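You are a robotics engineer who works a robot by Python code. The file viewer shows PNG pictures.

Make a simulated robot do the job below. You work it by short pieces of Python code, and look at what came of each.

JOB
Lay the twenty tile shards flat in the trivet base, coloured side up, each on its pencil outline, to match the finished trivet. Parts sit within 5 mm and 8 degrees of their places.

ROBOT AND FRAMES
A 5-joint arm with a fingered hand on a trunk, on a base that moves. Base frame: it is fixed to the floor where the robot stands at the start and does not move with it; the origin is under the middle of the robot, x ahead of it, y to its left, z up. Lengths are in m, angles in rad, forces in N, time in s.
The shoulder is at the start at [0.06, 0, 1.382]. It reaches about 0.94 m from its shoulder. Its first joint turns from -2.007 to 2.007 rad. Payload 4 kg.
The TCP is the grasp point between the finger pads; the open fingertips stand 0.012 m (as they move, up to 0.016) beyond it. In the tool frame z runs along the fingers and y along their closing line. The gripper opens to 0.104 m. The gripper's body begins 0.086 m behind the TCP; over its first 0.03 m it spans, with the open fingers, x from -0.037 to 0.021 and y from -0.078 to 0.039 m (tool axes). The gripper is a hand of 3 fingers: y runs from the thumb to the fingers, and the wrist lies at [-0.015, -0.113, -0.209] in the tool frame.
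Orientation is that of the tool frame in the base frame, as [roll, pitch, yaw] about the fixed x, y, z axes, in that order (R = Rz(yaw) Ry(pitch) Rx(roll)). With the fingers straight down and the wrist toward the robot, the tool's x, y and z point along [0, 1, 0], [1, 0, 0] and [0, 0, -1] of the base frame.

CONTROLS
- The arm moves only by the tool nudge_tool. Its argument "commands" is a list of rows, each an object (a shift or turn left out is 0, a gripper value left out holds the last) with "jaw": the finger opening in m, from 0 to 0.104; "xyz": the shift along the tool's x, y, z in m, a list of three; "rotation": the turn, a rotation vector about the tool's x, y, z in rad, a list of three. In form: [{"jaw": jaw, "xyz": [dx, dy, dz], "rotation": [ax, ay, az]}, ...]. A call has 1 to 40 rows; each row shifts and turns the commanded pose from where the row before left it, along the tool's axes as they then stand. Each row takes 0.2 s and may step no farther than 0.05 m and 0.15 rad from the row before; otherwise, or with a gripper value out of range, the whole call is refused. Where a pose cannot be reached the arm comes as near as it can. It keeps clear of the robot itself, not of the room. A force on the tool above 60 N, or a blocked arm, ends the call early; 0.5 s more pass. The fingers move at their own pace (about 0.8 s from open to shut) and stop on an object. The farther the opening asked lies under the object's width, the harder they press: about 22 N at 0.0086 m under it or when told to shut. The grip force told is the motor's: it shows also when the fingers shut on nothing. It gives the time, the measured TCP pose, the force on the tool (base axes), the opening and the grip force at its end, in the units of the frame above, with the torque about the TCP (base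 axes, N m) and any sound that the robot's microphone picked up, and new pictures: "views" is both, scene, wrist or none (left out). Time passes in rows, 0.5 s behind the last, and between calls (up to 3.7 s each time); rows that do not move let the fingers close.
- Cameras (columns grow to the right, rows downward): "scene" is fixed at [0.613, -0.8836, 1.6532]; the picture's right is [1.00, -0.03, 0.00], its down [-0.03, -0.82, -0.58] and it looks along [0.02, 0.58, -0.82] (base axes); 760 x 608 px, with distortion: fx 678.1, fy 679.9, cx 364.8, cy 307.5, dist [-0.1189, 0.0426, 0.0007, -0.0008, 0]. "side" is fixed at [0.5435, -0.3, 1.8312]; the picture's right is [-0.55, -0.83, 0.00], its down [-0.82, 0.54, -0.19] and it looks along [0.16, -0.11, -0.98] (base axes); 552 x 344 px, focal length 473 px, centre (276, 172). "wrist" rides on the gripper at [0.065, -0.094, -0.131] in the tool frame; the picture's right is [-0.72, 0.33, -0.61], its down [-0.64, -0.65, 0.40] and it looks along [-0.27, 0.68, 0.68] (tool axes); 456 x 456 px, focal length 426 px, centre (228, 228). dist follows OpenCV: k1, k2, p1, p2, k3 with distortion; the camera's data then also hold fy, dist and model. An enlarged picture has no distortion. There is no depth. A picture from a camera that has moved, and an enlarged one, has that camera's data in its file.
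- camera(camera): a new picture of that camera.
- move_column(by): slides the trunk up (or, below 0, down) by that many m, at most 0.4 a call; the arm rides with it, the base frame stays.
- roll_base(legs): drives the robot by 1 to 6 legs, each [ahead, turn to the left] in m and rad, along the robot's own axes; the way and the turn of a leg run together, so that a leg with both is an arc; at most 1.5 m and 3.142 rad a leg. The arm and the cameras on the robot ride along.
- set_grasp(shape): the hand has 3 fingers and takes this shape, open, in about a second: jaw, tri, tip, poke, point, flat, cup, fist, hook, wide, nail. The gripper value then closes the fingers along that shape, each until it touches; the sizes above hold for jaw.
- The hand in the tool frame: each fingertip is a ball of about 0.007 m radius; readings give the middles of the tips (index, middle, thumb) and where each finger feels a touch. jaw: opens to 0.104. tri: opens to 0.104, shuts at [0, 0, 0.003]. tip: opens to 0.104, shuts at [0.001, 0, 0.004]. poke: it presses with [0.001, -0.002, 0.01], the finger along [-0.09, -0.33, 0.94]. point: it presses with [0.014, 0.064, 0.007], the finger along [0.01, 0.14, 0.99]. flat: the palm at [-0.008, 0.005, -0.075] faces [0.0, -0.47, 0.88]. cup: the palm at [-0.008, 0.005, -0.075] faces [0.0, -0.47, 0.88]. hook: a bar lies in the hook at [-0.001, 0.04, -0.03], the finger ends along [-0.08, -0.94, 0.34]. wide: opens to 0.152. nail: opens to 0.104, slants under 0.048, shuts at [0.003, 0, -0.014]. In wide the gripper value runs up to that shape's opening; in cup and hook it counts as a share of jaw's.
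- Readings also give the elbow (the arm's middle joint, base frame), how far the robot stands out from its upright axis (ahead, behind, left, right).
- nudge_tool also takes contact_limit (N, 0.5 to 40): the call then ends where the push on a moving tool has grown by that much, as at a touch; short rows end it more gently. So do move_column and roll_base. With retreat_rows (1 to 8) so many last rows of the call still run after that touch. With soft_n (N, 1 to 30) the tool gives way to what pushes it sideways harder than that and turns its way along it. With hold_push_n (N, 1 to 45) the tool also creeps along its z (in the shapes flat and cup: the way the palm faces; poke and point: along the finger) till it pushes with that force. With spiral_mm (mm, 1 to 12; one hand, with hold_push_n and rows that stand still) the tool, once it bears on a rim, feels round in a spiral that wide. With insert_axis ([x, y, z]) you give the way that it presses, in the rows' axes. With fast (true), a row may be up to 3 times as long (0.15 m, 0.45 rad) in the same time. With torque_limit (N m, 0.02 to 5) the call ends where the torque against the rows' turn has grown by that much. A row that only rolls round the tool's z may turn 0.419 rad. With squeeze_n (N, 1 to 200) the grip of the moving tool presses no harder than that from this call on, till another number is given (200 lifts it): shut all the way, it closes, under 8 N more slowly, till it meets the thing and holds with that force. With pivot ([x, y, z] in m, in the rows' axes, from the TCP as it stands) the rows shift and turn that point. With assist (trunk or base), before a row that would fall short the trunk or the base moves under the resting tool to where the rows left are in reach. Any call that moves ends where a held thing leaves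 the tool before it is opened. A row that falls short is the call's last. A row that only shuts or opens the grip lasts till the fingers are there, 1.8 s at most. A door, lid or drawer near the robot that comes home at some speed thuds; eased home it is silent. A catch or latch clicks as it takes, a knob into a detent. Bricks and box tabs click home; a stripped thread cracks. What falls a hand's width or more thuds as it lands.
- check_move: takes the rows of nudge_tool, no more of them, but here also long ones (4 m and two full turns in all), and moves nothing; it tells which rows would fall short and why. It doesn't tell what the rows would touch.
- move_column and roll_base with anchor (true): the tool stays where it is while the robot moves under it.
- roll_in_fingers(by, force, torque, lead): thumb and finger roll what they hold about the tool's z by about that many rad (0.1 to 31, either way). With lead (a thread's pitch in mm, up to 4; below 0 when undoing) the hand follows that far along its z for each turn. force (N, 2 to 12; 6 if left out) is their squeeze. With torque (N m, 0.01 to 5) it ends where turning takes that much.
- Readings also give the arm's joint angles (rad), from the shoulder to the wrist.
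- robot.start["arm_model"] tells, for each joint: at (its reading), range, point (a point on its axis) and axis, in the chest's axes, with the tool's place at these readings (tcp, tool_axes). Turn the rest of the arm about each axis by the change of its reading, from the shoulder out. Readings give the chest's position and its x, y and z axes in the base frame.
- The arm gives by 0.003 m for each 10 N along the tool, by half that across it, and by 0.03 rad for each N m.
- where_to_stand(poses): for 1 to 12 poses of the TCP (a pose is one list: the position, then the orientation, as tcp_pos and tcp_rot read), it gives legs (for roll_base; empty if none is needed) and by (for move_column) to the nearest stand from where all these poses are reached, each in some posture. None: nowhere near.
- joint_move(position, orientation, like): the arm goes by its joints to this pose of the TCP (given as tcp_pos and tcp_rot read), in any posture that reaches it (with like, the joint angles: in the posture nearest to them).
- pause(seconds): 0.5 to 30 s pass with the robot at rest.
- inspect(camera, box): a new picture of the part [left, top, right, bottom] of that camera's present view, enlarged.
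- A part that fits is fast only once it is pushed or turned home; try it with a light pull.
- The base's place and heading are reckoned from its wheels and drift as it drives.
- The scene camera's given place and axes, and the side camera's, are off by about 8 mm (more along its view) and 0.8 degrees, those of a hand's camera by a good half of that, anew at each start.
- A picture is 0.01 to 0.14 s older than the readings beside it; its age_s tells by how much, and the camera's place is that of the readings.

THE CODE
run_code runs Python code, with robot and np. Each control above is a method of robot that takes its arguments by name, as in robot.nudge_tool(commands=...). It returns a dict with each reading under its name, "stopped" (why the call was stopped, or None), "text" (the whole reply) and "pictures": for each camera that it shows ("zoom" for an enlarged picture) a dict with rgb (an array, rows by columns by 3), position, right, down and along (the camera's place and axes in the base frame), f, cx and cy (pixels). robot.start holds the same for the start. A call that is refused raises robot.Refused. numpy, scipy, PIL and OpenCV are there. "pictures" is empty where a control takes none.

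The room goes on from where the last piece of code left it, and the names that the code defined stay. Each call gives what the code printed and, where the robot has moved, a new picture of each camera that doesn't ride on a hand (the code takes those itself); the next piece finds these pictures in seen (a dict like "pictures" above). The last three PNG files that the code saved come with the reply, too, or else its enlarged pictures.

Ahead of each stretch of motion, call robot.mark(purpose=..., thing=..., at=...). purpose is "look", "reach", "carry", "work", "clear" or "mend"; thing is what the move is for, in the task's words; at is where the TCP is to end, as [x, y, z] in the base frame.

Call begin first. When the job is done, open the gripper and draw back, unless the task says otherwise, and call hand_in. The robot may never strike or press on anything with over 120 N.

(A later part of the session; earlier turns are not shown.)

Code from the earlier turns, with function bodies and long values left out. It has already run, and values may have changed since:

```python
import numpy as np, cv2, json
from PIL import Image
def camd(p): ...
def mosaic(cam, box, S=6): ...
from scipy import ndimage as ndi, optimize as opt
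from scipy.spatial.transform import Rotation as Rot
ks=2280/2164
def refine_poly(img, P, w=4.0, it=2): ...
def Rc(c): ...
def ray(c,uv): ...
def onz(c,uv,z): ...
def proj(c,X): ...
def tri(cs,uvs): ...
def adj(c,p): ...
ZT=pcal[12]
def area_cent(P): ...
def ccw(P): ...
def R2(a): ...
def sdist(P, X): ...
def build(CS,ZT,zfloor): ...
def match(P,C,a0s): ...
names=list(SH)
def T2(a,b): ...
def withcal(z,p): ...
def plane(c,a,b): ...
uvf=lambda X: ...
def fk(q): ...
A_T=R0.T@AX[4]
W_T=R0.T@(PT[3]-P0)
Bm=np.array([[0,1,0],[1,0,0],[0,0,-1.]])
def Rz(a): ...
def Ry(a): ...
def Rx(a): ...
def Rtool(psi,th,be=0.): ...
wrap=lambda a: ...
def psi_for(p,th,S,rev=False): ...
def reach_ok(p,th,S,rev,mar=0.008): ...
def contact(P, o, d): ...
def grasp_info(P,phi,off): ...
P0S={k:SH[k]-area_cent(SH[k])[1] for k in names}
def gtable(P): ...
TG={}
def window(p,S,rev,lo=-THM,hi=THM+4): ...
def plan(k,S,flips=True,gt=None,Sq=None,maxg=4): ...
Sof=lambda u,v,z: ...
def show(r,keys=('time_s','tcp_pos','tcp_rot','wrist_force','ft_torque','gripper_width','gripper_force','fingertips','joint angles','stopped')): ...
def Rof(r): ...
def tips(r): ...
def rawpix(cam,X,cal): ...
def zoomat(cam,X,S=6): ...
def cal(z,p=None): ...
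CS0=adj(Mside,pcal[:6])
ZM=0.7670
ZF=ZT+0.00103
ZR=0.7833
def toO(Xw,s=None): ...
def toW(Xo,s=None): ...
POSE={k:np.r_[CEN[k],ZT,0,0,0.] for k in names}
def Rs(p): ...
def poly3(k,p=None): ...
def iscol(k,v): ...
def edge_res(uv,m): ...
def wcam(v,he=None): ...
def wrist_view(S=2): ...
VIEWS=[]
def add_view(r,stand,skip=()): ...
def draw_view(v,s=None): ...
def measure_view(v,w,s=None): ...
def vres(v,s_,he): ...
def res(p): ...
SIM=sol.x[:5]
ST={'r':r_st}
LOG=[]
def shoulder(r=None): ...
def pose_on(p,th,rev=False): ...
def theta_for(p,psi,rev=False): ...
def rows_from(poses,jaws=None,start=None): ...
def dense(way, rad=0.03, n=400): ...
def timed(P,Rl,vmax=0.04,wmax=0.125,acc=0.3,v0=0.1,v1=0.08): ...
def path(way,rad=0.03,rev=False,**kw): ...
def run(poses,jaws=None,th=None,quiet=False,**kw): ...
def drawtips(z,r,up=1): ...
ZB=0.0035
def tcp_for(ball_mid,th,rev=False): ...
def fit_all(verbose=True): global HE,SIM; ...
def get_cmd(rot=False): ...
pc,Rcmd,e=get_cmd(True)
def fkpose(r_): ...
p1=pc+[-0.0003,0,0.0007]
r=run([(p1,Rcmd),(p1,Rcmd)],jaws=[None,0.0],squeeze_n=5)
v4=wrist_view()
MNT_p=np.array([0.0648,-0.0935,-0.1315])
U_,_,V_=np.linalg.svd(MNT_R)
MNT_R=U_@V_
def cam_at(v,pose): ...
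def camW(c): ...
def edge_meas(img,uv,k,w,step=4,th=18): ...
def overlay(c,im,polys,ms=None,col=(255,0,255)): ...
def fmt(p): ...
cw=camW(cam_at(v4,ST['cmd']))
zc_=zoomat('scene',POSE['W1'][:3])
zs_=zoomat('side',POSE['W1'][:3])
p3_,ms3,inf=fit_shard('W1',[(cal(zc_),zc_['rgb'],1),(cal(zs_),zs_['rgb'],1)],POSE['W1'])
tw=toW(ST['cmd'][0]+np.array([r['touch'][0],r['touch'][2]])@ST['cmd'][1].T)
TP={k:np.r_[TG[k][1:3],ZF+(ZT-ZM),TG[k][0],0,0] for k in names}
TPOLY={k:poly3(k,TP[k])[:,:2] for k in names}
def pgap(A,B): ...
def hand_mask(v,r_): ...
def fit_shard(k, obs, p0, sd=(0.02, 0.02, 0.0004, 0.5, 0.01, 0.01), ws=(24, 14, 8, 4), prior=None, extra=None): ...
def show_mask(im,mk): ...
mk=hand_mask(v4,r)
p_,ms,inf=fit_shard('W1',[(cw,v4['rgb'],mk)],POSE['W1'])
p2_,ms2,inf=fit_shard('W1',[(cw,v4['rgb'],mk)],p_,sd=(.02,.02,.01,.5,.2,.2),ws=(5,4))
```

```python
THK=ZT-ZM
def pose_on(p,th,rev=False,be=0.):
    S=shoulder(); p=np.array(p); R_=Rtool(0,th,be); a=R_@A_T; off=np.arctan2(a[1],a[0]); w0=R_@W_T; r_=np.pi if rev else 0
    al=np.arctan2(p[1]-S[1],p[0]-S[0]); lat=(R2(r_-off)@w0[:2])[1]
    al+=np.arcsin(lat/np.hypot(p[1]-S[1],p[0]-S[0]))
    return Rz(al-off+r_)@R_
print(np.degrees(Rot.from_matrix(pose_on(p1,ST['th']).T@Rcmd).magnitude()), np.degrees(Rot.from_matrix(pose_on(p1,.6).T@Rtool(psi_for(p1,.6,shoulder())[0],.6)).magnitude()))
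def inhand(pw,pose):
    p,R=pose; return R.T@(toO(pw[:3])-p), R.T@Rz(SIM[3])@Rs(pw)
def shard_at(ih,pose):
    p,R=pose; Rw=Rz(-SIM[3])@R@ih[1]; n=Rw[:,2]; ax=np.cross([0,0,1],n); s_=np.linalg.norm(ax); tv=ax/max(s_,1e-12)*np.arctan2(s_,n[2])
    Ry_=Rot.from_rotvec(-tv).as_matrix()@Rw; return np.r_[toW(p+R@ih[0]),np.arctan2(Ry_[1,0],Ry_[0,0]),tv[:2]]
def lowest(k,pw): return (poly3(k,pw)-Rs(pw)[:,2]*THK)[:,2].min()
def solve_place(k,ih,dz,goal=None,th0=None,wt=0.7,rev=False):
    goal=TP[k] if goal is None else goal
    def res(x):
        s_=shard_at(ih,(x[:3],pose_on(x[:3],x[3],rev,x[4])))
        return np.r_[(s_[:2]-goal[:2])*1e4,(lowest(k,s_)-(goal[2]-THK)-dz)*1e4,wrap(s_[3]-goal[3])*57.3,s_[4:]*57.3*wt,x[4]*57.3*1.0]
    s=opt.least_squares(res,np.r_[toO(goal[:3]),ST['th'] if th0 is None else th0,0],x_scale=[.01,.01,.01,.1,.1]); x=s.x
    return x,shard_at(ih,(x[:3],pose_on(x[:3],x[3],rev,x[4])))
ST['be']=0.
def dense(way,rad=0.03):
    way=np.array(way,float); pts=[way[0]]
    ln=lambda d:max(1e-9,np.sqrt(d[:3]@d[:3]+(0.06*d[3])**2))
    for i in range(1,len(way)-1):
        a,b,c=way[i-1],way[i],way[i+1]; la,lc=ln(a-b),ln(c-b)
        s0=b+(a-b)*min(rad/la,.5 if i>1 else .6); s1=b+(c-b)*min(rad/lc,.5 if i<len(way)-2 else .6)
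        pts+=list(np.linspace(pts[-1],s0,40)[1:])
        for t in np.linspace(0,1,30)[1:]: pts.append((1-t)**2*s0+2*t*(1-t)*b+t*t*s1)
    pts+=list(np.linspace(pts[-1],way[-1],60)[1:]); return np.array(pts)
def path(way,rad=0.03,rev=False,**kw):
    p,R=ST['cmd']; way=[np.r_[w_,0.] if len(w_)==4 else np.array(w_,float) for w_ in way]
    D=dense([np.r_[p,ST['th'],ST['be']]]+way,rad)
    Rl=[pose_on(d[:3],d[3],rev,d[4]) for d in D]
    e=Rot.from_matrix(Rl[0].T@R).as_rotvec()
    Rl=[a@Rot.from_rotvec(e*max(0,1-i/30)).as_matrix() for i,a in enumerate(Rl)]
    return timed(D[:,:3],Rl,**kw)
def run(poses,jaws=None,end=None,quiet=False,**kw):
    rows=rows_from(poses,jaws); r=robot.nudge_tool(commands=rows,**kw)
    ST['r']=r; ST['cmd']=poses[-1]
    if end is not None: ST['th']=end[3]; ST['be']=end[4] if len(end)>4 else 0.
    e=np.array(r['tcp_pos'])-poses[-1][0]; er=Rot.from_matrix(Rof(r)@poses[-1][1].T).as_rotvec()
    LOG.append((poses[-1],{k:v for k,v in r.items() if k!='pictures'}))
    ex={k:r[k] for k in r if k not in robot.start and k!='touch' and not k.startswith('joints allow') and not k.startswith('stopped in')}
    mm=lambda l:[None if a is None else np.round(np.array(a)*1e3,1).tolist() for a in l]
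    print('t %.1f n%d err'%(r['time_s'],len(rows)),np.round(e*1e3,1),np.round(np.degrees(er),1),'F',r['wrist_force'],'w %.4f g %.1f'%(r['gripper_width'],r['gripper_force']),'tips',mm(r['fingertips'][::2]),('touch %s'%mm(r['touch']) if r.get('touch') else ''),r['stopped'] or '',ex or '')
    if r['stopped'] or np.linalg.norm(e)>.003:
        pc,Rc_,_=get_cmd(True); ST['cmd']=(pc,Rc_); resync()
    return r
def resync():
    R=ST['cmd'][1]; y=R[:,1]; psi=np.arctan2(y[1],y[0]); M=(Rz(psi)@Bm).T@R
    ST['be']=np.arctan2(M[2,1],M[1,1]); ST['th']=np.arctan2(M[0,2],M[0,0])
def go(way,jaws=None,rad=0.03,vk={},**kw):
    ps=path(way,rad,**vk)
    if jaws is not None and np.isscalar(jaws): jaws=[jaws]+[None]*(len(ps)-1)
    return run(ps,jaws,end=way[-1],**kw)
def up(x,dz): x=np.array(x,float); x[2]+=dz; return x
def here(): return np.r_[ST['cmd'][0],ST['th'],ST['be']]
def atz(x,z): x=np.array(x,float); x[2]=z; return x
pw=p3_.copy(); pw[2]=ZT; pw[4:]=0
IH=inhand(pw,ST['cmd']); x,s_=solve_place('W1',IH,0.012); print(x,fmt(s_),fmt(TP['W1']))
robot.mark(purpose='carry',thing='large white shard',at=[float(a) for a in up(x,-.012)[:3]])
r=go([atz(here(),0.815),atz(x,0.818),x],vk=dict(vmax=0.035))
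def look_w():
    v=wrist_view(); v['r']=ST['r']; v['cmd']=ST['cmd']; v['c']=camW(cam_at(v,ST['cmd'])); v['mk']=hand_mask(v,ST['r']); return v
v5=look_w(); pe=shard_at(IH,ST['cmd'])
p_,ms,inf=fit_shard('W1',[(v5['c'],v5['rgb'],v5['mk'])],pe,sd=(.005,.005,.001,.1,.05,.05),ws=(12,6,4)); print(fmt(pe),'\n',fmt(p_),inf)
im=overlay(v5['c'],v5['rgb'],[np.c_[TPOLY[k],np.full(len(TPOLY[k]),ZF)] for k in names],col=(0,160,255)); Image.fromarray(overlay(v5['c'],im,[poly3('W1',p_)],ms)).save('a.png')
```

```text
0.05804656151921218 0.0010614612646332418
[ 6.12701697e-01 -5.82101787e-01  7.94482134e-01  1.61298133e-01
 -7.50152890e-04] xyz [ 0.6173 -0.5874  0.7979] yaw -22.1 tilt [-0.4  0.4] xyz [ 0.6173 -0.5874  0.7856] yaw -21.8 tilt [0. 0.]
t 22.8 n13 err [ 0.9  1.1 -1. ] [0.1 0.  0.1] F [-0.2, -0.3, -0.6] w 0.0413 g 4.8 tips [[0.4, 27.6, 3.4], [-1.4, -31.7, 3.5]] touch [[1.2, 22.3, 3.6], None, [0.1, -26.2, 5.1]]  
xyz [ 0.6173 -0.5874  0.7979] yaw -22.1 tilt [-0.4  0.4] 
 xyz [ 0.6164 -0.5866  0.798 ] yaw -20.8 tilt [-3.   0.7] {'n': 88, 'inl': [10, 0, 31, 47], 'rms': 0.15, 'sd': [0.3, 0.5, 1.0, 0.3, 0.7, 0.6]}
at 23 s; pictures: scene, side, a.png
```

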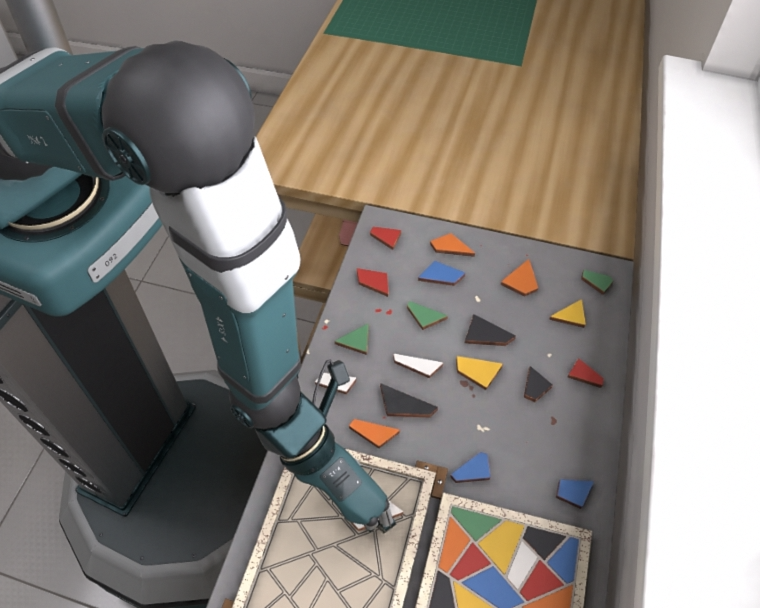

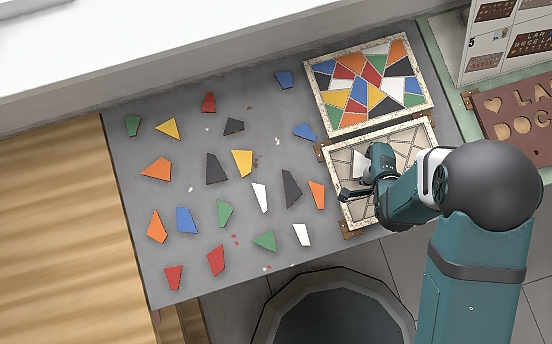

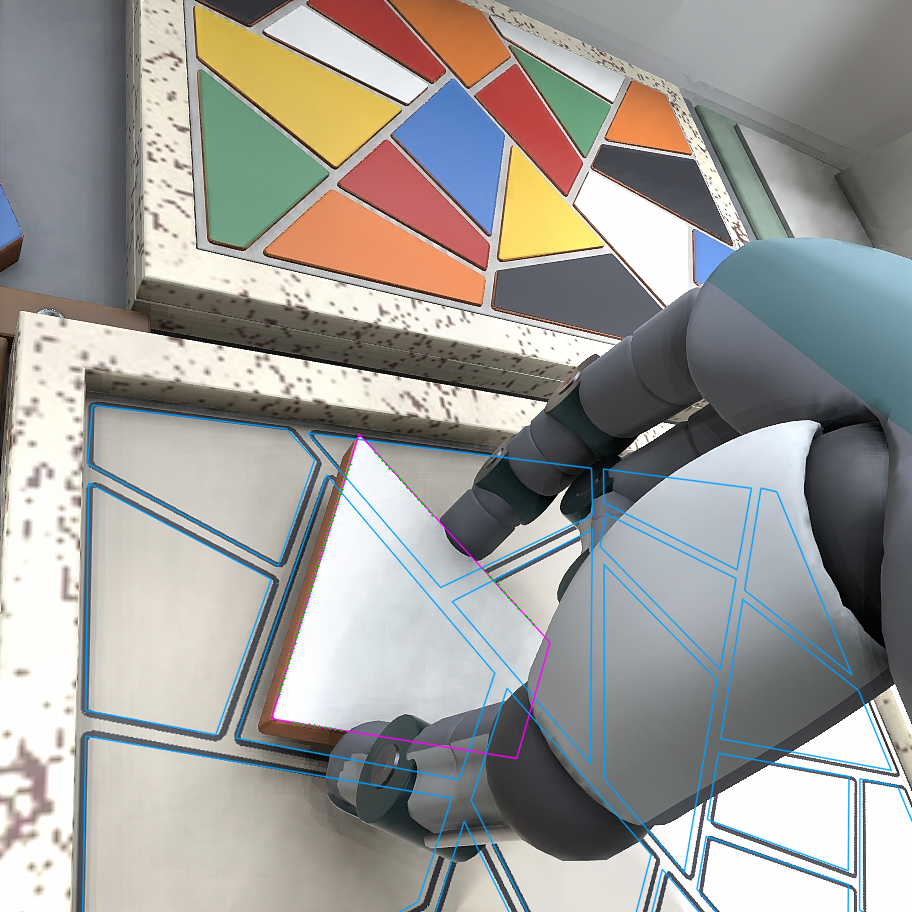

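```python
PLACED=[]
def offset_poly(P,o):
    d=np.roll(P,-1,0)-P; n=np.c_[d[:,1],-d[:,0]]/np.linalg.norm(d,axis=1)[:,None]; b=(n*P).sum(1)+o
    return np.array([np.linalg.solve(np.array([n[i-1],n[i]]),[b[i-1],b[i]]) for i in range(len(P))])
LINES={k:np.c_[offset_poly(TPOLY[k],0.0003),np.full(len(TPOLY[k]),ZF)] for k in names}
def body_mask(c,shape,k,pw,grow=4):
    P=poly3(k,pw); Q=np.vstack([P,P-Rs(pw)[:,2]*THK]); m=np.zeros(shape[:2],np.uint8)
    if ((Q-c['position'])@c['along']).min()<.02: return m>0
    h=cv2.convexHull(proj(c,Q).astype(np.int32)); cv2.fillConvexPoly(m,h,1); cv2.polylines(m,[h],True,1,2*grow); return m>0
def line_meas(img,c,mk,w_mm):
    g=img.astype(np.float32).mean(-1); H,W=g.shape; out=[]
    for k in names:
        if k in PLACED: continue
        L=LINES[k]
        for i in range(len(L)):
            a,b=L[i],L[(i+1)%len(L)]; l=np.linalg.norm(b-a)
            if l<.012: continue
            d=(b-a)/l; n=np.array([d[1],-d[0],0]); ts=np.arange(.004,l-.004,.003); ss=np.arange(-w_mm-1,w_mm+1.01,.1)*1e-3
            X=a+ts[:,None,None]*d+ss[None,:,None]*n; uv=proj(c,X.reshape(-1,3)).reshape(len(ts),len(ss),2)
            for t,row in zip(ts,uv):
                if row.min()<1 or row[:,0].max()>W-2 or row[:,1].max()>H-2 or mk[row[:,1].astype(int),row[:,0].astype(int)].any(): continue
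                pr=ndi.gaussian_filter1d(ndi.map_coordinates(g,[row[:,1],row[:,0]],order=1),3); j=10+np.argmin(pr[10:-10])
                if j<=10 or j>=len(pr)-11 or pr[j]>.72*min(pr[:j].max(),pr[j:].max()): continue
                out.append((*a,*b,*row[j]))
    return np.array(out).reshape(-1,8)
def campert(c,e,about):
    d=dict(c); R=Rot.from_rotvec(e[3:]).as_matrix(); d['position']=about+R@(c['position']-about)+e[:3]
    for k in('right','down','along'): d[k]=R@c[k]
    return d
def localize(v,held=None,skip=(),ws=(1.4,.7),sdp=.001,sdr=.003):
    # correction of the wrist camera's pose from pencil lines and resting shards
    c0=v['c']; about=toW(v['cmd'][0]); e=np.zeros(6); mk=v['mk'].copy()
    if held is not None: mk|=body_mask(c0,mk.shape,*held,grow=8); skip=tuple(skip)+(held[0],)
    ml=mk.copy()
    for k in PLACED: ml|=body_mask(c0,mk.shape,k,POSE[k])
    for w in ws:
        c=campert(c0,e,about); lm=line_meas(v['rgb'],c,ml,w); sm={}
        for k in names:
            P=poly3(k); dep=(P-c['position'])@c['along']
            if k in skip or dep.min()<.05 or dep.mean()>.33: continue
            m=edge_meas(v['rgb'],proj(c,P),k,max(3,w*1.5e-3*c['f']/dep.mean()),step=12)
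            if len(m): m=m[~mk[m[:,2].astype(int),m[:,1].astype(int)]]
            if len(m)>3: sm[k]=m
        def ed(e):
            c=campert(c0,e,about); o=[np.zeros(0)]
            if len(lm):
                a,b=proj(c,lm[:,:3]),proj(c,lm[:,3:6]); d=b-a; o.append(((lm[:,6:]-a)*np.c_[d[:,1],-d[:,0]]).sum(1)/np.linalg.norm(d,axis=1))
            return np.concatenate(o+[edge_res(proj(c,poly3(k)),m) for k,m in sm.items()])
        wt=np.ones(len(ed(e)))
        for it in range(4):
            e=opt.least_squares(lambda q:np.r_[ed(q)*wt/3,q[:3]/sdp,q[3:]/sdr],e,x_scale=[.001]*3+[.005]*3,max_nfev=8).x; wt=1/np.sqrt(1+(ed(e)/1.5)**2)
    rr=ed(e); v['e']=e; v['c2']=campert(c0,e,about); v['lm']=lm; v['sm']=sm
    v['pose']=(v['cmd'][0]+Rz(SIM[3])@e[:3],Rot.from_rotvec(Rz(SIM[3])@e[3:]).as_matrix()@v['cmd'][1])
    print('  loc: shift',np.round(e[:3]*1e3,1),'turn',np.round(np.degrees(e[3:]),2),'lines',len(lm),'edges',sum(map(len,sm.values())),'med %.2f'%(np.median(abs(rr)) if len(rr) else 9))
    return v['c2']
c2=localize(v5,('W1',p_))
def touch_extra(k,pose,r_,sd=.0007):
    T=[t for t in (r_.get('touch') or [None]*3)[::2] if t is not None]
    if len(T)<2: return None
    tw=toW(pose[0]+np.array(T)@pose[1].T)
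    return lambda q:(sdist(poly3(k,q)[:,:2],tw[:,:2])-.0002)/sd
zc_=zoomat('scene',pe[:3]); zs_=zoomat('side',pe[:3])
pa,ms,inf=fit_shard('W1',[(c2,v5['rgb'],v5['mk'])],pe,sd=(.005,.005,.001,.1,.05,.05),ws=(12,6,4)); print(fmt(pa),inf)
pb,ms,inf=fit_shard('W1',[(c2,v5['rgb'],v5['mk']),(cal(zc_),zc_['rgb'],None),(cal(zs_),zs_['rgb'],None)],pa,sd=(.005,.005,.002,.1,.08,.08),ws=(6,4)); print(fmt(pb),inf)
Image.fromarray(np.vstack([overlay(cal(zc_),zc_['rgb'],[poly3('W1',pb)],[ms[1]])[130:474,104:656],overlay(cal(zs_),zs_['rgb'],[poly3('W1',pb)],[ms[2]])])).save('a.png')
```

```text
loc: shift [ 0.6 -0.1 -1.1] turn [-0.01  0.01  0.2 ] lines 173 edges 0 med 0.51
xyz [ 0.6167 -0.5861  0.7979] yaw -20.7 tilt [-2.3  1.2] {'n': 86, 'inl': [10, 0, 29, 47], 'rms': 0.13, 'sd': [0.3, 0.6, 1.0, 0.3, 0.7, 0.6]}
xyz [ 0.6173 -0.5872  0.7961] yaw -20.3 tilt [-3.4  0.2] {'n': 172, 'inl': [16, 4, 58, 88], 'rms': 0.47, 'sd': [0.1, 0.1, 0.2, 0.2, 0.4, 0.4]}
at 23 s; pictures: a.png
```

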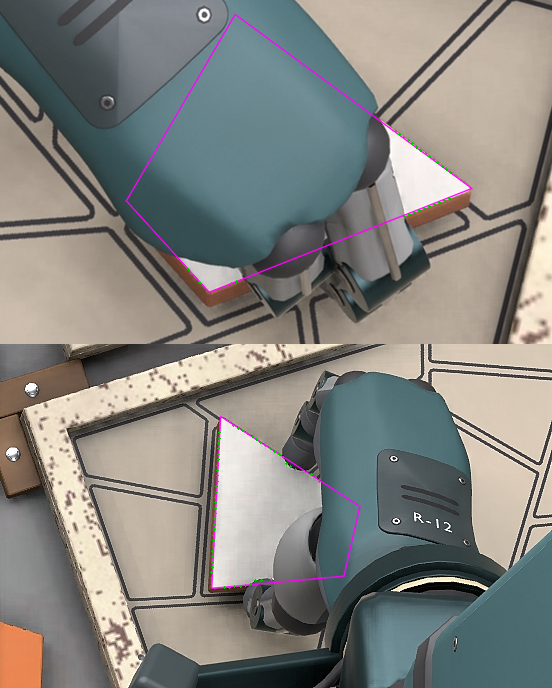

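```python
def solve_place(k,ih,dz,goal=None,th0=None,wt=0.35,rev=False,centre=False):
    goal=TP[k] if goal is None else goal
    def res(x):
        s_=shard_at(ih,(x[:3],pose_on(x[:3],x[3],rev,x[4])))
        h=(s_[2]-goal[2]) if centre else lowest(k,s_)-(goal[2]-THK)
        return np.r_[(s_[:2]-goal[:2])*1e4,(h-dz)*1e4,wrap(s_[3]-goal[3])*57.3,s_[4:]*57.3*wt,x[4]*57.3*1.5]
    s=opt.least_squares(res,np.r_[toO(goal[:3]),ST['th'] if th0 is None else th0,0],x_scale=[.01,.01,.01,.1,.1]); x=s.x
    return x,shard_at(ih,(x[:3],pose_on(x[:3],x[3],rev,x[4])))
IH=inhand(pb,ST['cmd']); x,s_=solve_place('W1',IH,0.0007,centre=True); print(x,fmt(s_))
ps=path([x],vmax=0.006,v0=.4,v1=.3); n=len(ps)
r=run(ps+[ps[-1]],end=x); 
robot.mark(purpose='clear',thing='large white shard',at=[float(a) for a in x[:3]])
r=run([ST['cmd']],jaws=[0.056])
v6=look_w(); c2=localize(v6,('W1',TP['W1'])); zc_=zoomat('scene',pe[:3]); zs_=zoomat('side',pe[:3])
pb,ms,inf=fit_shard('W1',[(c2,v6['rgb'],v6['mk']),(cal(zc_),zc_['rgb'],None),(cal(zs_),zs_['rgb'],None)],TP['W1'],sd=(.005,.005,.002,.1,.08,.08),ws=(12,6,4)); print(fmt(pb),inf,np.round((pb-TP['W1'])[:3]*1e3,1),np.degrees(pb-TP['W1'])[3])
Image.fromarray(overlay(c2,v6['rgb'],[poly3('W1',pb)],[ms[0]])).save('a.png')
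```

```text
[ 0.61255464 -0.58233217  0.7846214   0.18146764  0.00199918] xyz [ 0.6173 -0.5874  0.7863] yaw -21.9 tilt [-2.5 -0.6]
t 23.8 n5 err [1.  0.1 1.2] [-0.1 -0.2 -0.1] F [-0.9, -0.1, 0.2] w 0.0417 g 4.4 tips [[0.4, 27.6, 3.4], [-0.7, -30.6, 3.3]] touch [[0.8, 22.2, 4.8], None, [2.5, -26.1, 5.3]]  
t 24.9 n1 err [1.  0.  1.2] [-0.1 -0.2 -0.1] F [-1.1, 0.0, -0.3] w 0.0568 g 0.1 tips [[-0.2, 34.7, 3.9], [-0.5, -36.0, 3.8]]   {'mean force': [0.14, -0.03, -0.38]}
  loc: shift [-0.2 -0.9 -0.6] turn [-0.02 -0.02 -0.  ] lines 199 edges 0 med 0.44
xyz [ 0.6171 -0.5874  0.7854] yaw -22.8 tilt [-0.3 -0.5] {'n': 195, 'inl': [24, 1, 76, 93], 'rms': 0.41, 'sd': [0.1, 0.1, 0.3, 0.2, 0.3, 0.4]} [-0.2  0.  -0.2] -0.9571941569383414
at 25 s; pictures: scene, side, a.png
```

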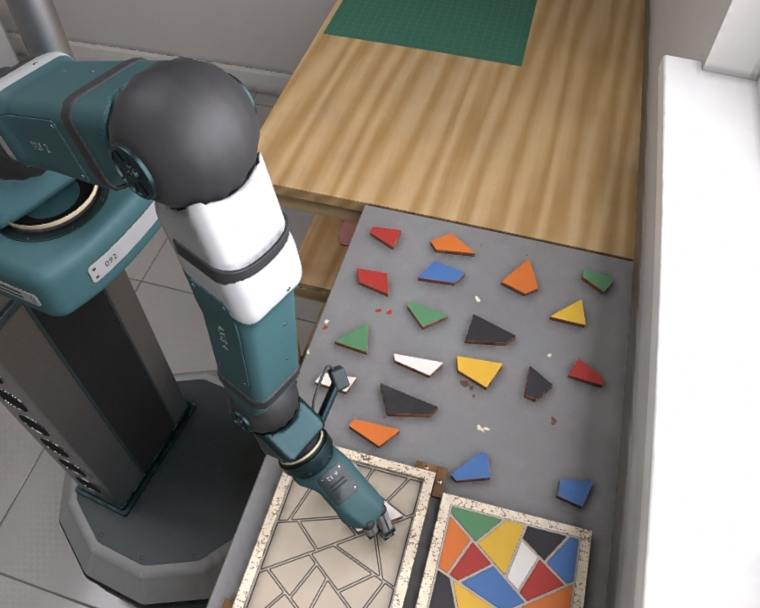

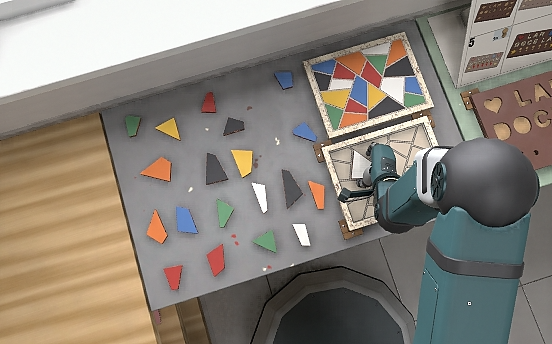

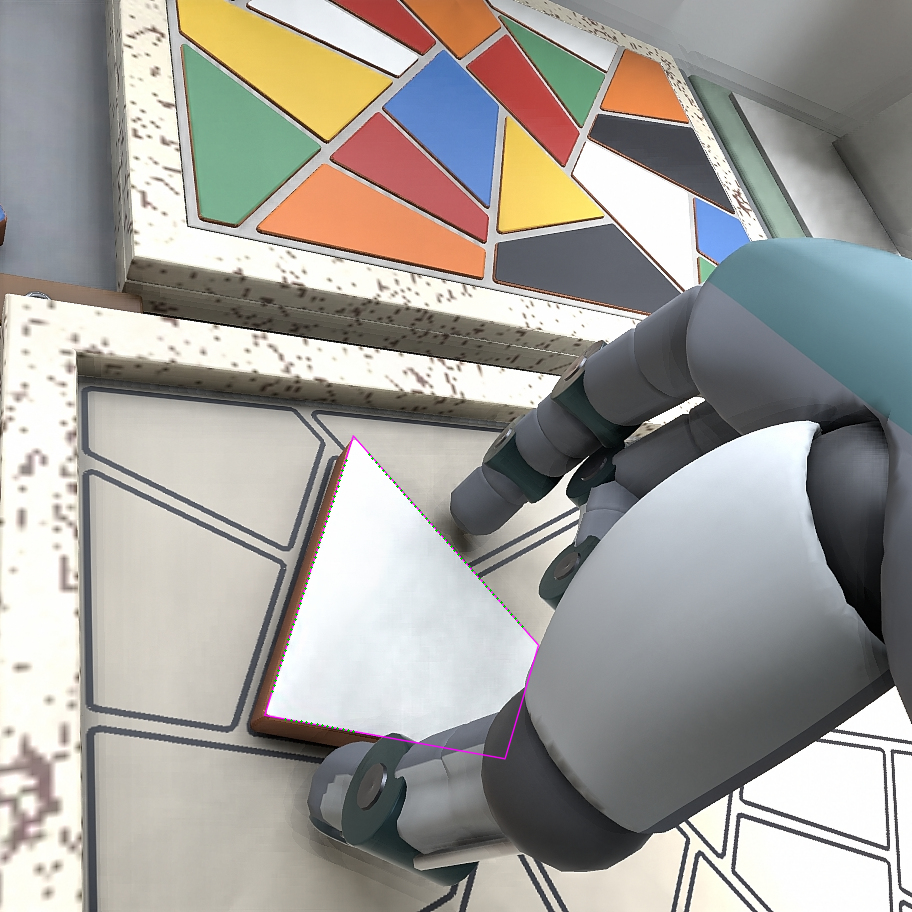

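```python
POSE['W1']=np.r_[pb[:2],TP['W1'][2],pb[3],0,0]; PLACED.append('W1')
def gtable(P,gmax=34):
    T={}
    for ph in range(0,180,2):
        best=None
        for off in np.arange(-0.010,0.0101,0.001):
            g=grasp_info(P,np.radians(ph),off)
            if g is None or g['mar']<0.004 or g['g']>np.radians(gmax): continue
            g['cost']=(np.degrees(g['g'])/27)**2*.6+(g['com']/0.006)**2*.3+max(0,0.007-g['mar'])/0.003*.4
            if best is None or g['cost']<best['cost']: best=g
        if best: T[ph]=best
    return T
GT={k:gtable(P0S[k]) for k in names}
SW=toW(shoulder()); print(SW,uvf(SW))
def cells(k,ph):
    g=GT[k][ph%180]; d=np.array([np.cos(np.radians(ph)),np.sin(np.radians(ph))]); out=[]
    for sg in(1,-1):
        pts=np.array([g['mid']+sg*d*(g['w']/2+e) for e in(.008,.014)])@R2(TP[k][3]).T+TP[k][:2]
        o=[j for j in names if j!=k and sdist(TPOLY[j],pts).min()<.009]
        if sdist(RIM,pts).max()>-.009: o.append('rim')
        out.append(o)
    return out
RIM=ccw(onz(CS0,np.array([(1300,748),(1843,582),(1995,985),(1440,1153)])*ks,ZR)[:,:2]); print([np.round(sdist(RIM,TPOLY[k]).max()*1e3,1) for k in names])
for k in names:
    if k in PLACED: continue
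    for fl in(0,1):
        c,pth=plan(k,SW,fl)
        if fl==0 or c<c0-.01: print(k,fl,'%.1f'%c,pth,cells(k,pth[-1][0]) if pth else '')
        c0=c
```

```text
[ 0.25241701 -0.33005148  1.21010821] [[ 0.40006361 -0.26114541]]
[np.float64(-2.7), np.float64(-24.6), np.float64(-19.0), np.float64(-1.9), np.float64(-15.4), np.float64(-2.9), np.float64(-2.1), np.float64(-2.6), np.float64(-2.1), np.float64(-3.2), np.float64(-0.9), np.float64(-3.7), np.float64(-3.5), np.float64(-0.3), np.float64(-35.4), np.float64(-3.0), np.float64(-17.5), np.float64(-23.6), np.float64(-29.8), np.float64(-13.5)]
G1 0 2.3 [(50, 0, -38, 3, -46, 'P0')] [['rim'], ['B1']]
Y1 0 99.0 [] 
R1 0 3.8 [(322, 0, 27, -37, 74), (236, 0, 44, 3, 40, 'P0')] [['O2'], ['B3']]
K1 0 4.1 [(324, 0, 22, -37, 70), (238, 0, 43, -18, 68, 'P0')] [['Y2', 'rim'], ['B2']]
K1 1 4.0 [(12, 0, -15, 20, -46, 'P1')] [['B2'], ['rim']]
B1 0 1.1 [(334, 0, 3, 3, 0, 'P0')] [['G1'], ['K2', 'rim']]
B2 0 2.4 [(294, 0, 40, -22, 72, 'P0')] [['K1'], ['rim']]
Y2 0 4.0 [(346, 0, 1, -38, 44), (258, 0, 44, -9, 58, 'P0')] [['G2'], ['W3']]
O1 0 4.3 [(32, 0, -16, 43, -66), (118, 0, -37, 24, -72, 'P0')] [['R3'], ['W2', 'G3', 'rim']]
O1 1 3.6 [(338, 0, 26, -1, 34, 'P1')] [['rim'], ['R3']]
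K2 0 4.4 [(338, 0, 17, 44, -22), (66, 0, -38, -11, -28, 'P0')] [['W1', 'B1'], ['O3']]
W2 0 4.3 [(338, 0, 11, -39, 60), (250, 0, 42, -13, 62, 'P0')] [['G3'], ['rim']]
K3 0 4.0 [(344, 0, 1, 40, -42), (72, 0, -40, -23, -14, 'P0')] [['rim'], ['Y1']]
O2 0 4.2 [(332, 0, 4, 43, -38), (60, 0, -39, -12, -28, 'P0')] [['rim'], ['R1']]
O3 0 2.1 [(22, 0, -1, -10, 12, 'P0')] [['K2'], ['W2', 'rim']]
B3 0 4.1 [(58, 0, -39, 39, -86), (142, 0, -36, 10, -56, 'P0')] [['R1'], ['Y1', 'R2']]
B3 1 3.2 [(330, 0, 43, 10, 30, 'P1')] [['Y1', 'R2'], ['R1']]
G2 0 4.3 [(46, 0, -34, 23, -70), (90, 0, -10, 21, -42, 'P0')] [['rim'], ['R1', 'Y2']]
G3 0 99.0 [] 
G3 1 3.7 [(148, 1, 40, 13, 22, 'P0')] [['R2'], ['W2']]
W3 0 99.0 [] 
W3 1 4.7 [(334, 0, 9, -35, 54), (80, 1, 43, -17, 56, 'P0')] [['Y2'], ['R3']]
R2 0 2.4 [(62, 0, -40, 37, -86, 'P0')] [['B3'], ['G3']]
R3 0 1.7 [(64, 0, -29, 0, -36, 'P0')] [['W3'], ['O1']]
at 25 s; pictures: none, as the robot has not moved
```

```python
def ndepth(th): return 0.0116*np.cos(th)+0.006*abs(np.sin(th))
YM=-0.0013
def tcp_at(xy,th,zsurf,clear=0.0004,rev=False):
    # TCP for the pinch's middle over xy (frame W), the nails just over a surface at zsurf (frame W)
    b=toO(np.r_[xy,zsurf]); p=b+[0,0,ndepth(th)+clear]
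    for _ in range(3):
        R=pose_on(p,th,rev); p[:2]=b[:2]-(R@[0,YM,ZB+.0005])[:2]
    return np.r_[p,th,0]
def psi_of(x,rev=False):
    y=pose_on(x[:3],x[3],rev,x[4])[:,1]; return np.arctan2(y[1],y[0])-SIM[3]
def th_for(xy,psiW,zs=ZM,rev=False): return opt.brentq(lambda t:wrap(psi_of(tcp_at(xy,t,zs,rev=rev),rev)-psiW),-1.25,1.25)
def best_off(k,ph):
    # ph: direction thumb->finger in the shard's own frame, degrees
    best=None
    for off in np.arange(-0.010,0.0101,0.0005):
        g=grasp_info(P0S[k],np.radians(ph),off)
        if g is None or g['mar']<0.003: continue
        g['cost']=(np.degrees(g['g'])/27)**2*.6+(g['com']/0.006)**2*.3+max(0,0.007-g['mar'])/0.003*.4
        if best is None or g['cost']<best['cost']: best=g
    return best
def gdesc(g): return 'g %.0f com %.1f mar %.1f w %.1f'%(np.degrees(g['g']),g['com']*1e3,g['mar']*1e3,g['w']*1e3)
def grasp_pose(k,g,pw=None):
    pw=POSE[k] if pw is None else pw
    xy=pw[:2]+R2(pw[3])@g['mid']; th=th_for(xy,g['phi']+pw[3]); return tcp_at(xy,th,ZM),xy
def place_th(k,g):
    return th_for(TP[k][:2]+R2(TP[k][3])@g['mid'],g['phi']+TP[k][3],ZF)
def mark(p,thing,x): robot.mark(purpose=p,thing=thing,at=[float(a) for a in x[:3]])
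def approach(x,jaw,zc=0.812,lift=True,**kw):
    h=here(); way=([atz(h,zc)] if lift else [])+[atz(x,zc-.008),x]
    ps=path(way,**kw); js=[None]*len(ps)
    i0=next((i for i,(p,_) in enumerate(ps) if p[2]>min(h[2]+.014,zc-.012)),0); js[min(i0+1,len(ps)-1)]=jaw
    return run(ps,js,end=x)
def measure(k,p0,flat=True,z=None,ws=(24,14,8,4),save='a.png',fixed=True):
    v=look_w(); c2=localize(v,(k,p0)); p0=np.array(p0)
    obs=[(c2,v['rgb'],v['mk'])]
    if fixed:
        for cam in('scene','side'):
            z_=zoomat(cam,p0[:3]); obs.append((cal(z_),z_['rgb'],None))
    sd=(.02,.02,.0003,.5,.004,.004) if flat else (.01,.01,.002,.3,.12,.12)
    p,ms,inf=fit_shard(k,obs[:1],p0,sd=(.02,.02,.0004,.5,.03,.03) if not flat else sd,ws=ws)
    if fixed or not flat: p,ms,inf=fit_shard(k,obs,p,sd=sd,ws=(8,5,4),prior=p0)
    inf['per cam']=[len(m) for m in ms]; print(' ',k,fmt(p),'| d',np.round((p-p0)[:3]*1e3,1),'%.1f'%np.degrees(wrap(p[3]-p0[3])),inf)
    if save:
        ims=[overlay(c,im,[poly3(k,p)],[m]) for (c,im,_),m in zip(obs,ms)]
        a=ims[0][300:900,130:730]
        if fixed:
            def crop(im,c):
                uv=proj(c,p[:3])[0]; M=np.array([[1,0,200-uv[0]],[0,1,150-uv[1]]]); return cv2.warpAffine(im,M,(400,300))
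            a=np.hstack([a,np.vstack([crop(ims[1],obs[1][0]),crop(ims[2],obs[2][0])])])
        Image.fromarray(a).save(save)
    ST['v']=v; return p
k='R3'
for ph in range(56,74,3): g=best_off(k,ph); print(ph,gdesc(g),np.degrees([grasp_pose(k,g)[0][3],place_th(k,g)]).round(1))
g=best_off(k,64); x,xy=grasp_pose(k,g)
mark('reach','red shard',x)
r=approach(x,g['w']+0.014)
p=measure(k,POSE[k])
```

```text
56 g 28 com 0.4 mar 15.7 w 30.1 [-20.9   6.2]
59 g 24 com 0.1 mar 17.5 w 29.5 [-23.6   4.2]
62 g 20 com 0.0 mar 18.8 w 29.3 [-26.6   2.1]
65 g 17 com 0.0 mar 20.0 w 29.3 [-29.8   0.1]
68 g 22 com 0.0 mar 20.4 w 29.4 [-33.3  -1.9]
71 g 26 com 0.1 mar 19.2 w 29.6 [-37.3  -4. ]
t 29.8 n22 err [1.1 0.5 0.8] [ 0.  0. -0.] F [-0.8, 0.5, -0.7] w 0.0425 g 0.1 tips [[-0.7, 28.0, 4.2], [0.1, -30.0, 2.7]]   
  loc: shift [0. 0. 0.] turn [0. 0. 0.] lines 0 edges 0 med 9.00
  R3 xyz [ 0.6538 -0.1038  0.7756] yaw 0.9 tilt [ 0.1 -0. ] | d [-0.2 -0.2 -0.2] 0.9 {'n': 176, 'inl': [12, 59, 47, 27], 'rms': 0.77, 'sd': [0.1, 0.1, 0.1, 0.3, 0.2, 0.2], 'per cam': [62, 65, 49]}
at 30 s; pictures: scene, side, a.png
```

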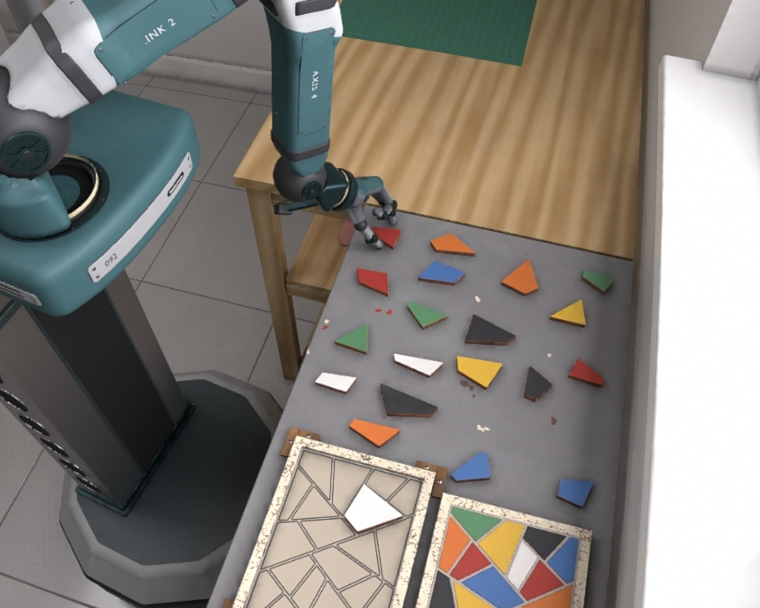

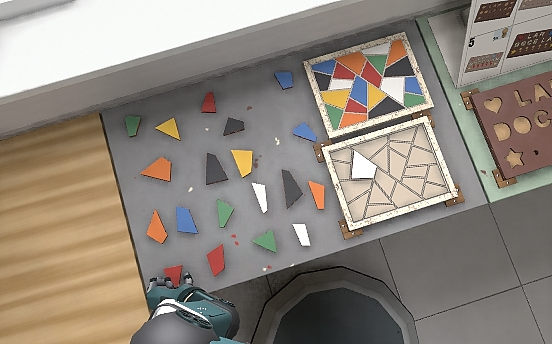

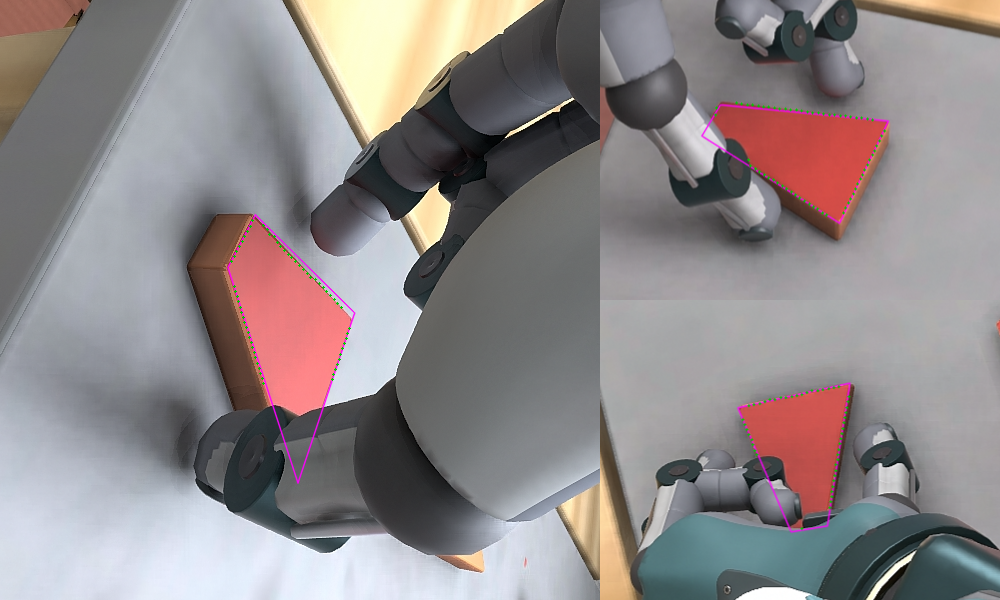

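```python
v=ST['v']; c2=localize(v,None,ws=(3,1.4,.8),sdp=.002)
print('reading-cmd',np.round((np.array(r['tcp_pos'])-ST['cmd'][0])*1e3,1),'cam',np.round((v['position']-(ST['cmd'][0]+ST['cmd'][1]@MNT_p))*1e3,1),'fk',np.round((fkpose(r)[0]-ST['cmd'][0])*1e3,1), 'get_cmd',np.round((get_cmd()[0]-ST['cmd'][0])*1e3,1))
rr=dict(r); rr['tcp_pos']=ST['cmd'][0]
zc_=zoomat('scene',POSE[k][:3]); zs_=zoomat('side',POSE[k][:3])
def cropz(z,rr,up=2,hw=(220,170)):
    im=drawtips(z,rr,up); uv=proj(cal(z),toW(rr['tcp_pos']))[0]*up; return cv2.warpAffine(im,np.array([[1,0,hw[0]-uv[0]],[0,1,hw[1]-uv[1]]]),(2*hw[0],2*hw[1]))
Image.fromarray(np.hstack([cropz(zc_,rr,2,(280,280)),cropz(zs_,rr,2,(280,280))])).save('a.png')
print((toW(tips(rr))[:,2]-ZM)*1e3)
```

```text
loc: shift [-0.6  0.8  0.8] turn [ 0.02 -0.02  0.01] lines 0 edges 24 med 0.78
reading-cmd [1.1 0.5 0.8] cam [ 0.  -0.5 -0.1] fk [ 0.7 -0.4 -0. ] get_cmd [-0.3  0.6  0. ]
[10.13213435 59.09015869 11.03582422]
at 30 s; pictures: scene, side, a.png
```

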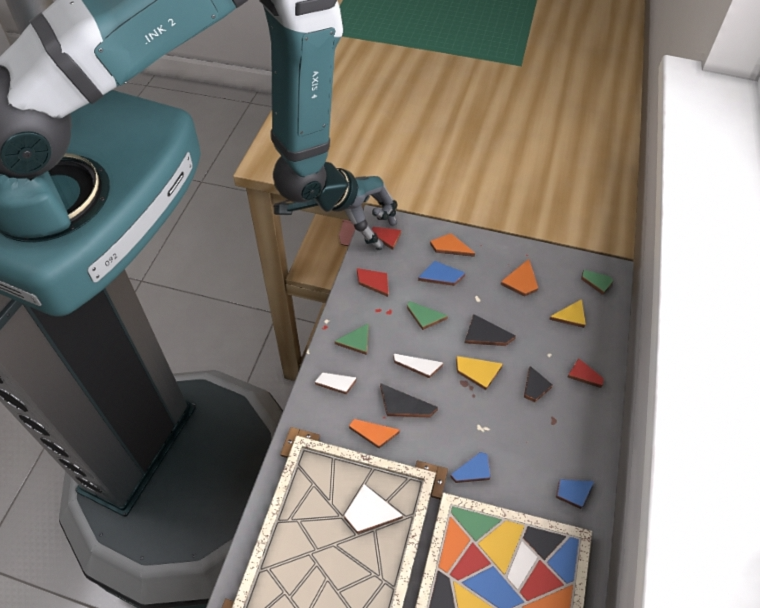

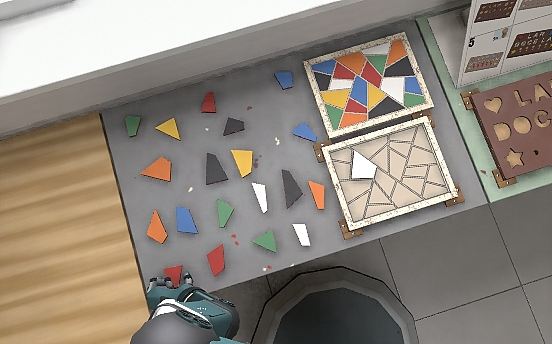

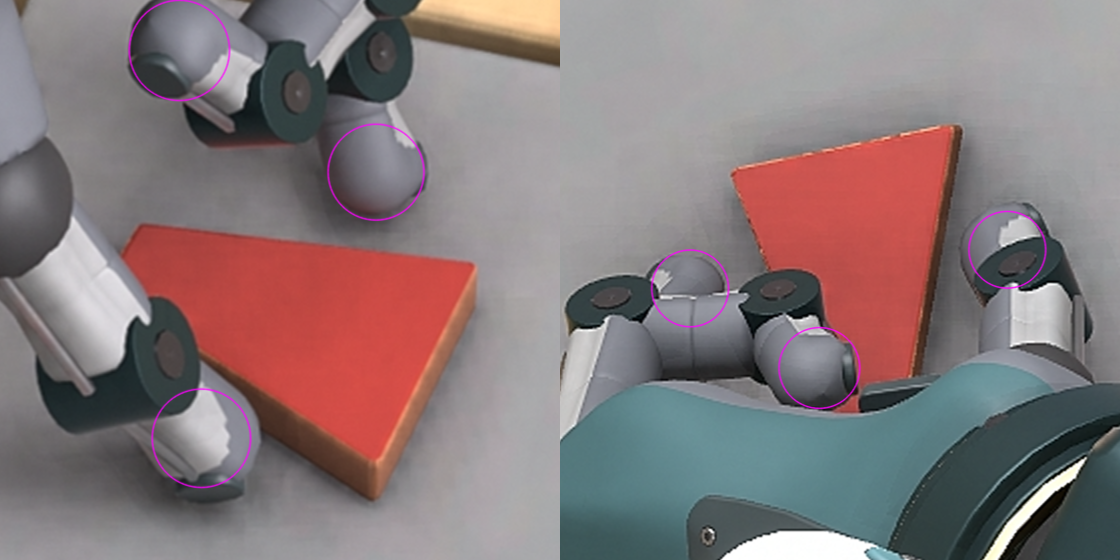

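```python
p0,R_=ST['cmd']
r=run([(p0-[0,0,d],R_) for d in np.arange(.001,.0051,.001)],contact_limit=1.5)
print((ST['cmd'][0]-p0)*1e3,np.degrees([ST['th'],ST['be']]))
for t in r.get('touch') or []:
    if t: print('touch z over mat',(toW(ST['cmd'][0]+ST['cmd'][1]@t)[2]-ZM)*1e3)
```

```text
t 31.0 n5 err [0.2 0.7 4.5] [ 0.  0. -0.] F [-0.2, -0.2, 1.3] w 0.0423 g 0.0 tips [[-0.7, 28.0, 4.2], [0.1, -30.0, 2.7]] touch [None, None, [3.5, -34.3, 10.9]] stopped in row 4: the force on the tool changed by as much as was asked; the commanded pose now lies on the row's line, as far along as the tool got 
[-0.30967815  0.60181911 -0.78914836] [-2.86923112e+01  2.33066096e-03]
touch z over mat 1.4282514054511086
at 31 s; pictures: scene, side
```

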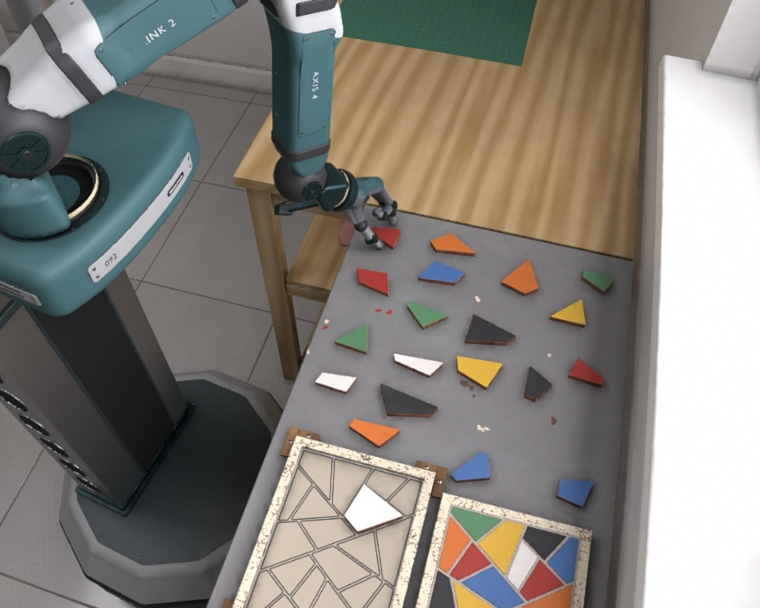

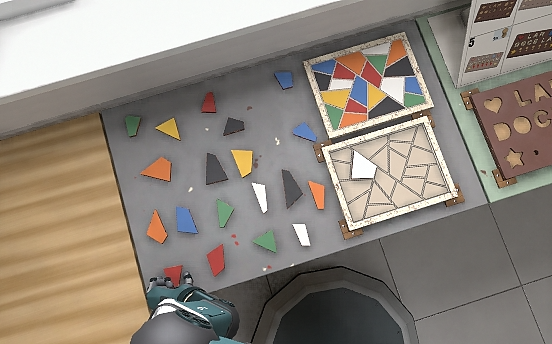

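```python
def pinch(sq,dp=(0,0,0)):
    p,R=ST['cmd']; p=p+np.array(dp)
    return run(([(p,R)] if np.any(dp) else [])+[(p,R)],jaws=([None] if np.any(dp) else [])+[0.0],squeeze_n=sq)
def pinch_xy():
    p,R=ST['cmd']; return toW(p+R@[0,YM,ZB+.0005])[:2]
def twist(th2,xy2=None,clear=0.0002,wmax=0.11,**kw):
    xy=pinch_xy(); xy2=xy if xy2 is None else xy2; th1=ST['th']; h=here()
    X=np.array([tcp_at(xy+(xy2-xy)*t,th1+(th2-th1)*t,ZM,clear) for t in np.linspace(0,1,80)])
    X+=(h-X[0])*np.clip(1-np.arange(80)/15,0,1)[:,None]
    Rl=[pose_on(a[:3],a[3],False,a[4]) for a in X]; Rl[0]=ST['cmd'][1]
    return run(timed(X[:,:3],Rl,vmax=.02,wmax=wmax),end=X[-1],**kw)
r=pinch(3,(0,0,0.0003))
p=measure(k,POSE[k],save='b.png'); psi1=psi_of(here()); p_g=p
th2=place_th(k,g); mark('work','red shard',tcp_at(xy,th2,ZM))
xy=pinch_xy(); r=twist(th2); dps=wrap(psi_of(here())-psi1); print('turned',np.degrees(dps))
pe=p_g.copy(); pe[3]+=dps; pe[:2]=xy+R2(dps)@(p_g[:2]-xy)
p=measure(k,pe,flat=False)
```

```text
t 31.8 n2 err [ 0.7 -0.9 -0.7] [ 0.  0. -0.] F [0.0, 0.0, 2.2] w 0.0258 g 0.0 tips [[-0.9, 21.3, 3.9], [-0.1, -22.7, 3.1]] touch [[0.8, 20.4, 10.0], None, [-0.1, -18.4, 7.8]]  
  loc: shift [0. 0. 0.] turn [0. 0. 0.] lines 0 edges 0 med 9.00
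  R3 xyz [ 0.6547 -0.1026  0.7761] yaw 0.1 tilt [0.1 0.1] | d [0.6 1.  0.3] 0.1 {'n': 141, 'inl': [10, 40, 42, 35], 'rms': 0.56, 'sd': [0.1, 0.1, 0.1, 0.3, 0.2, 0.2], 'per cam': [35, 56, 50]}
t 34.4 n12 err [-0.6 -0.7  1.5] [-0.1 -0.1  0.1] F [0.6, 0.3, 2.3] w 0.0218 g 3.2 tips [[0.4, 19.1, 4.0], [-0.2, -20.4, 3.4]] touch [[-1.0, 15.5, 5.4], None, [-1.2, -14.8, 3.4]]  
turned -37.365429366506035
  loc: shift [0.9 0.3 0.8] turn [-0.03 -0.02  0.07] lines 0 edges 16 med 1.16
  R3 xyz [ 0.6538 -0.1044  0.7758] yaw -32.7 tilt [-0.7  2.4] | d [ 0.1 -0.4 -0.3] 4.5 {'n': 107, 'inl': [14, 16, 20, 32], 'rms': 0.93, 'sd': [0.2, 0.2, 0.2, 0.6, 0.6, 0.8], 'per cam': [35, 72, 0]}
at 34 s; pictures: scene, side, b.png, a.png
```

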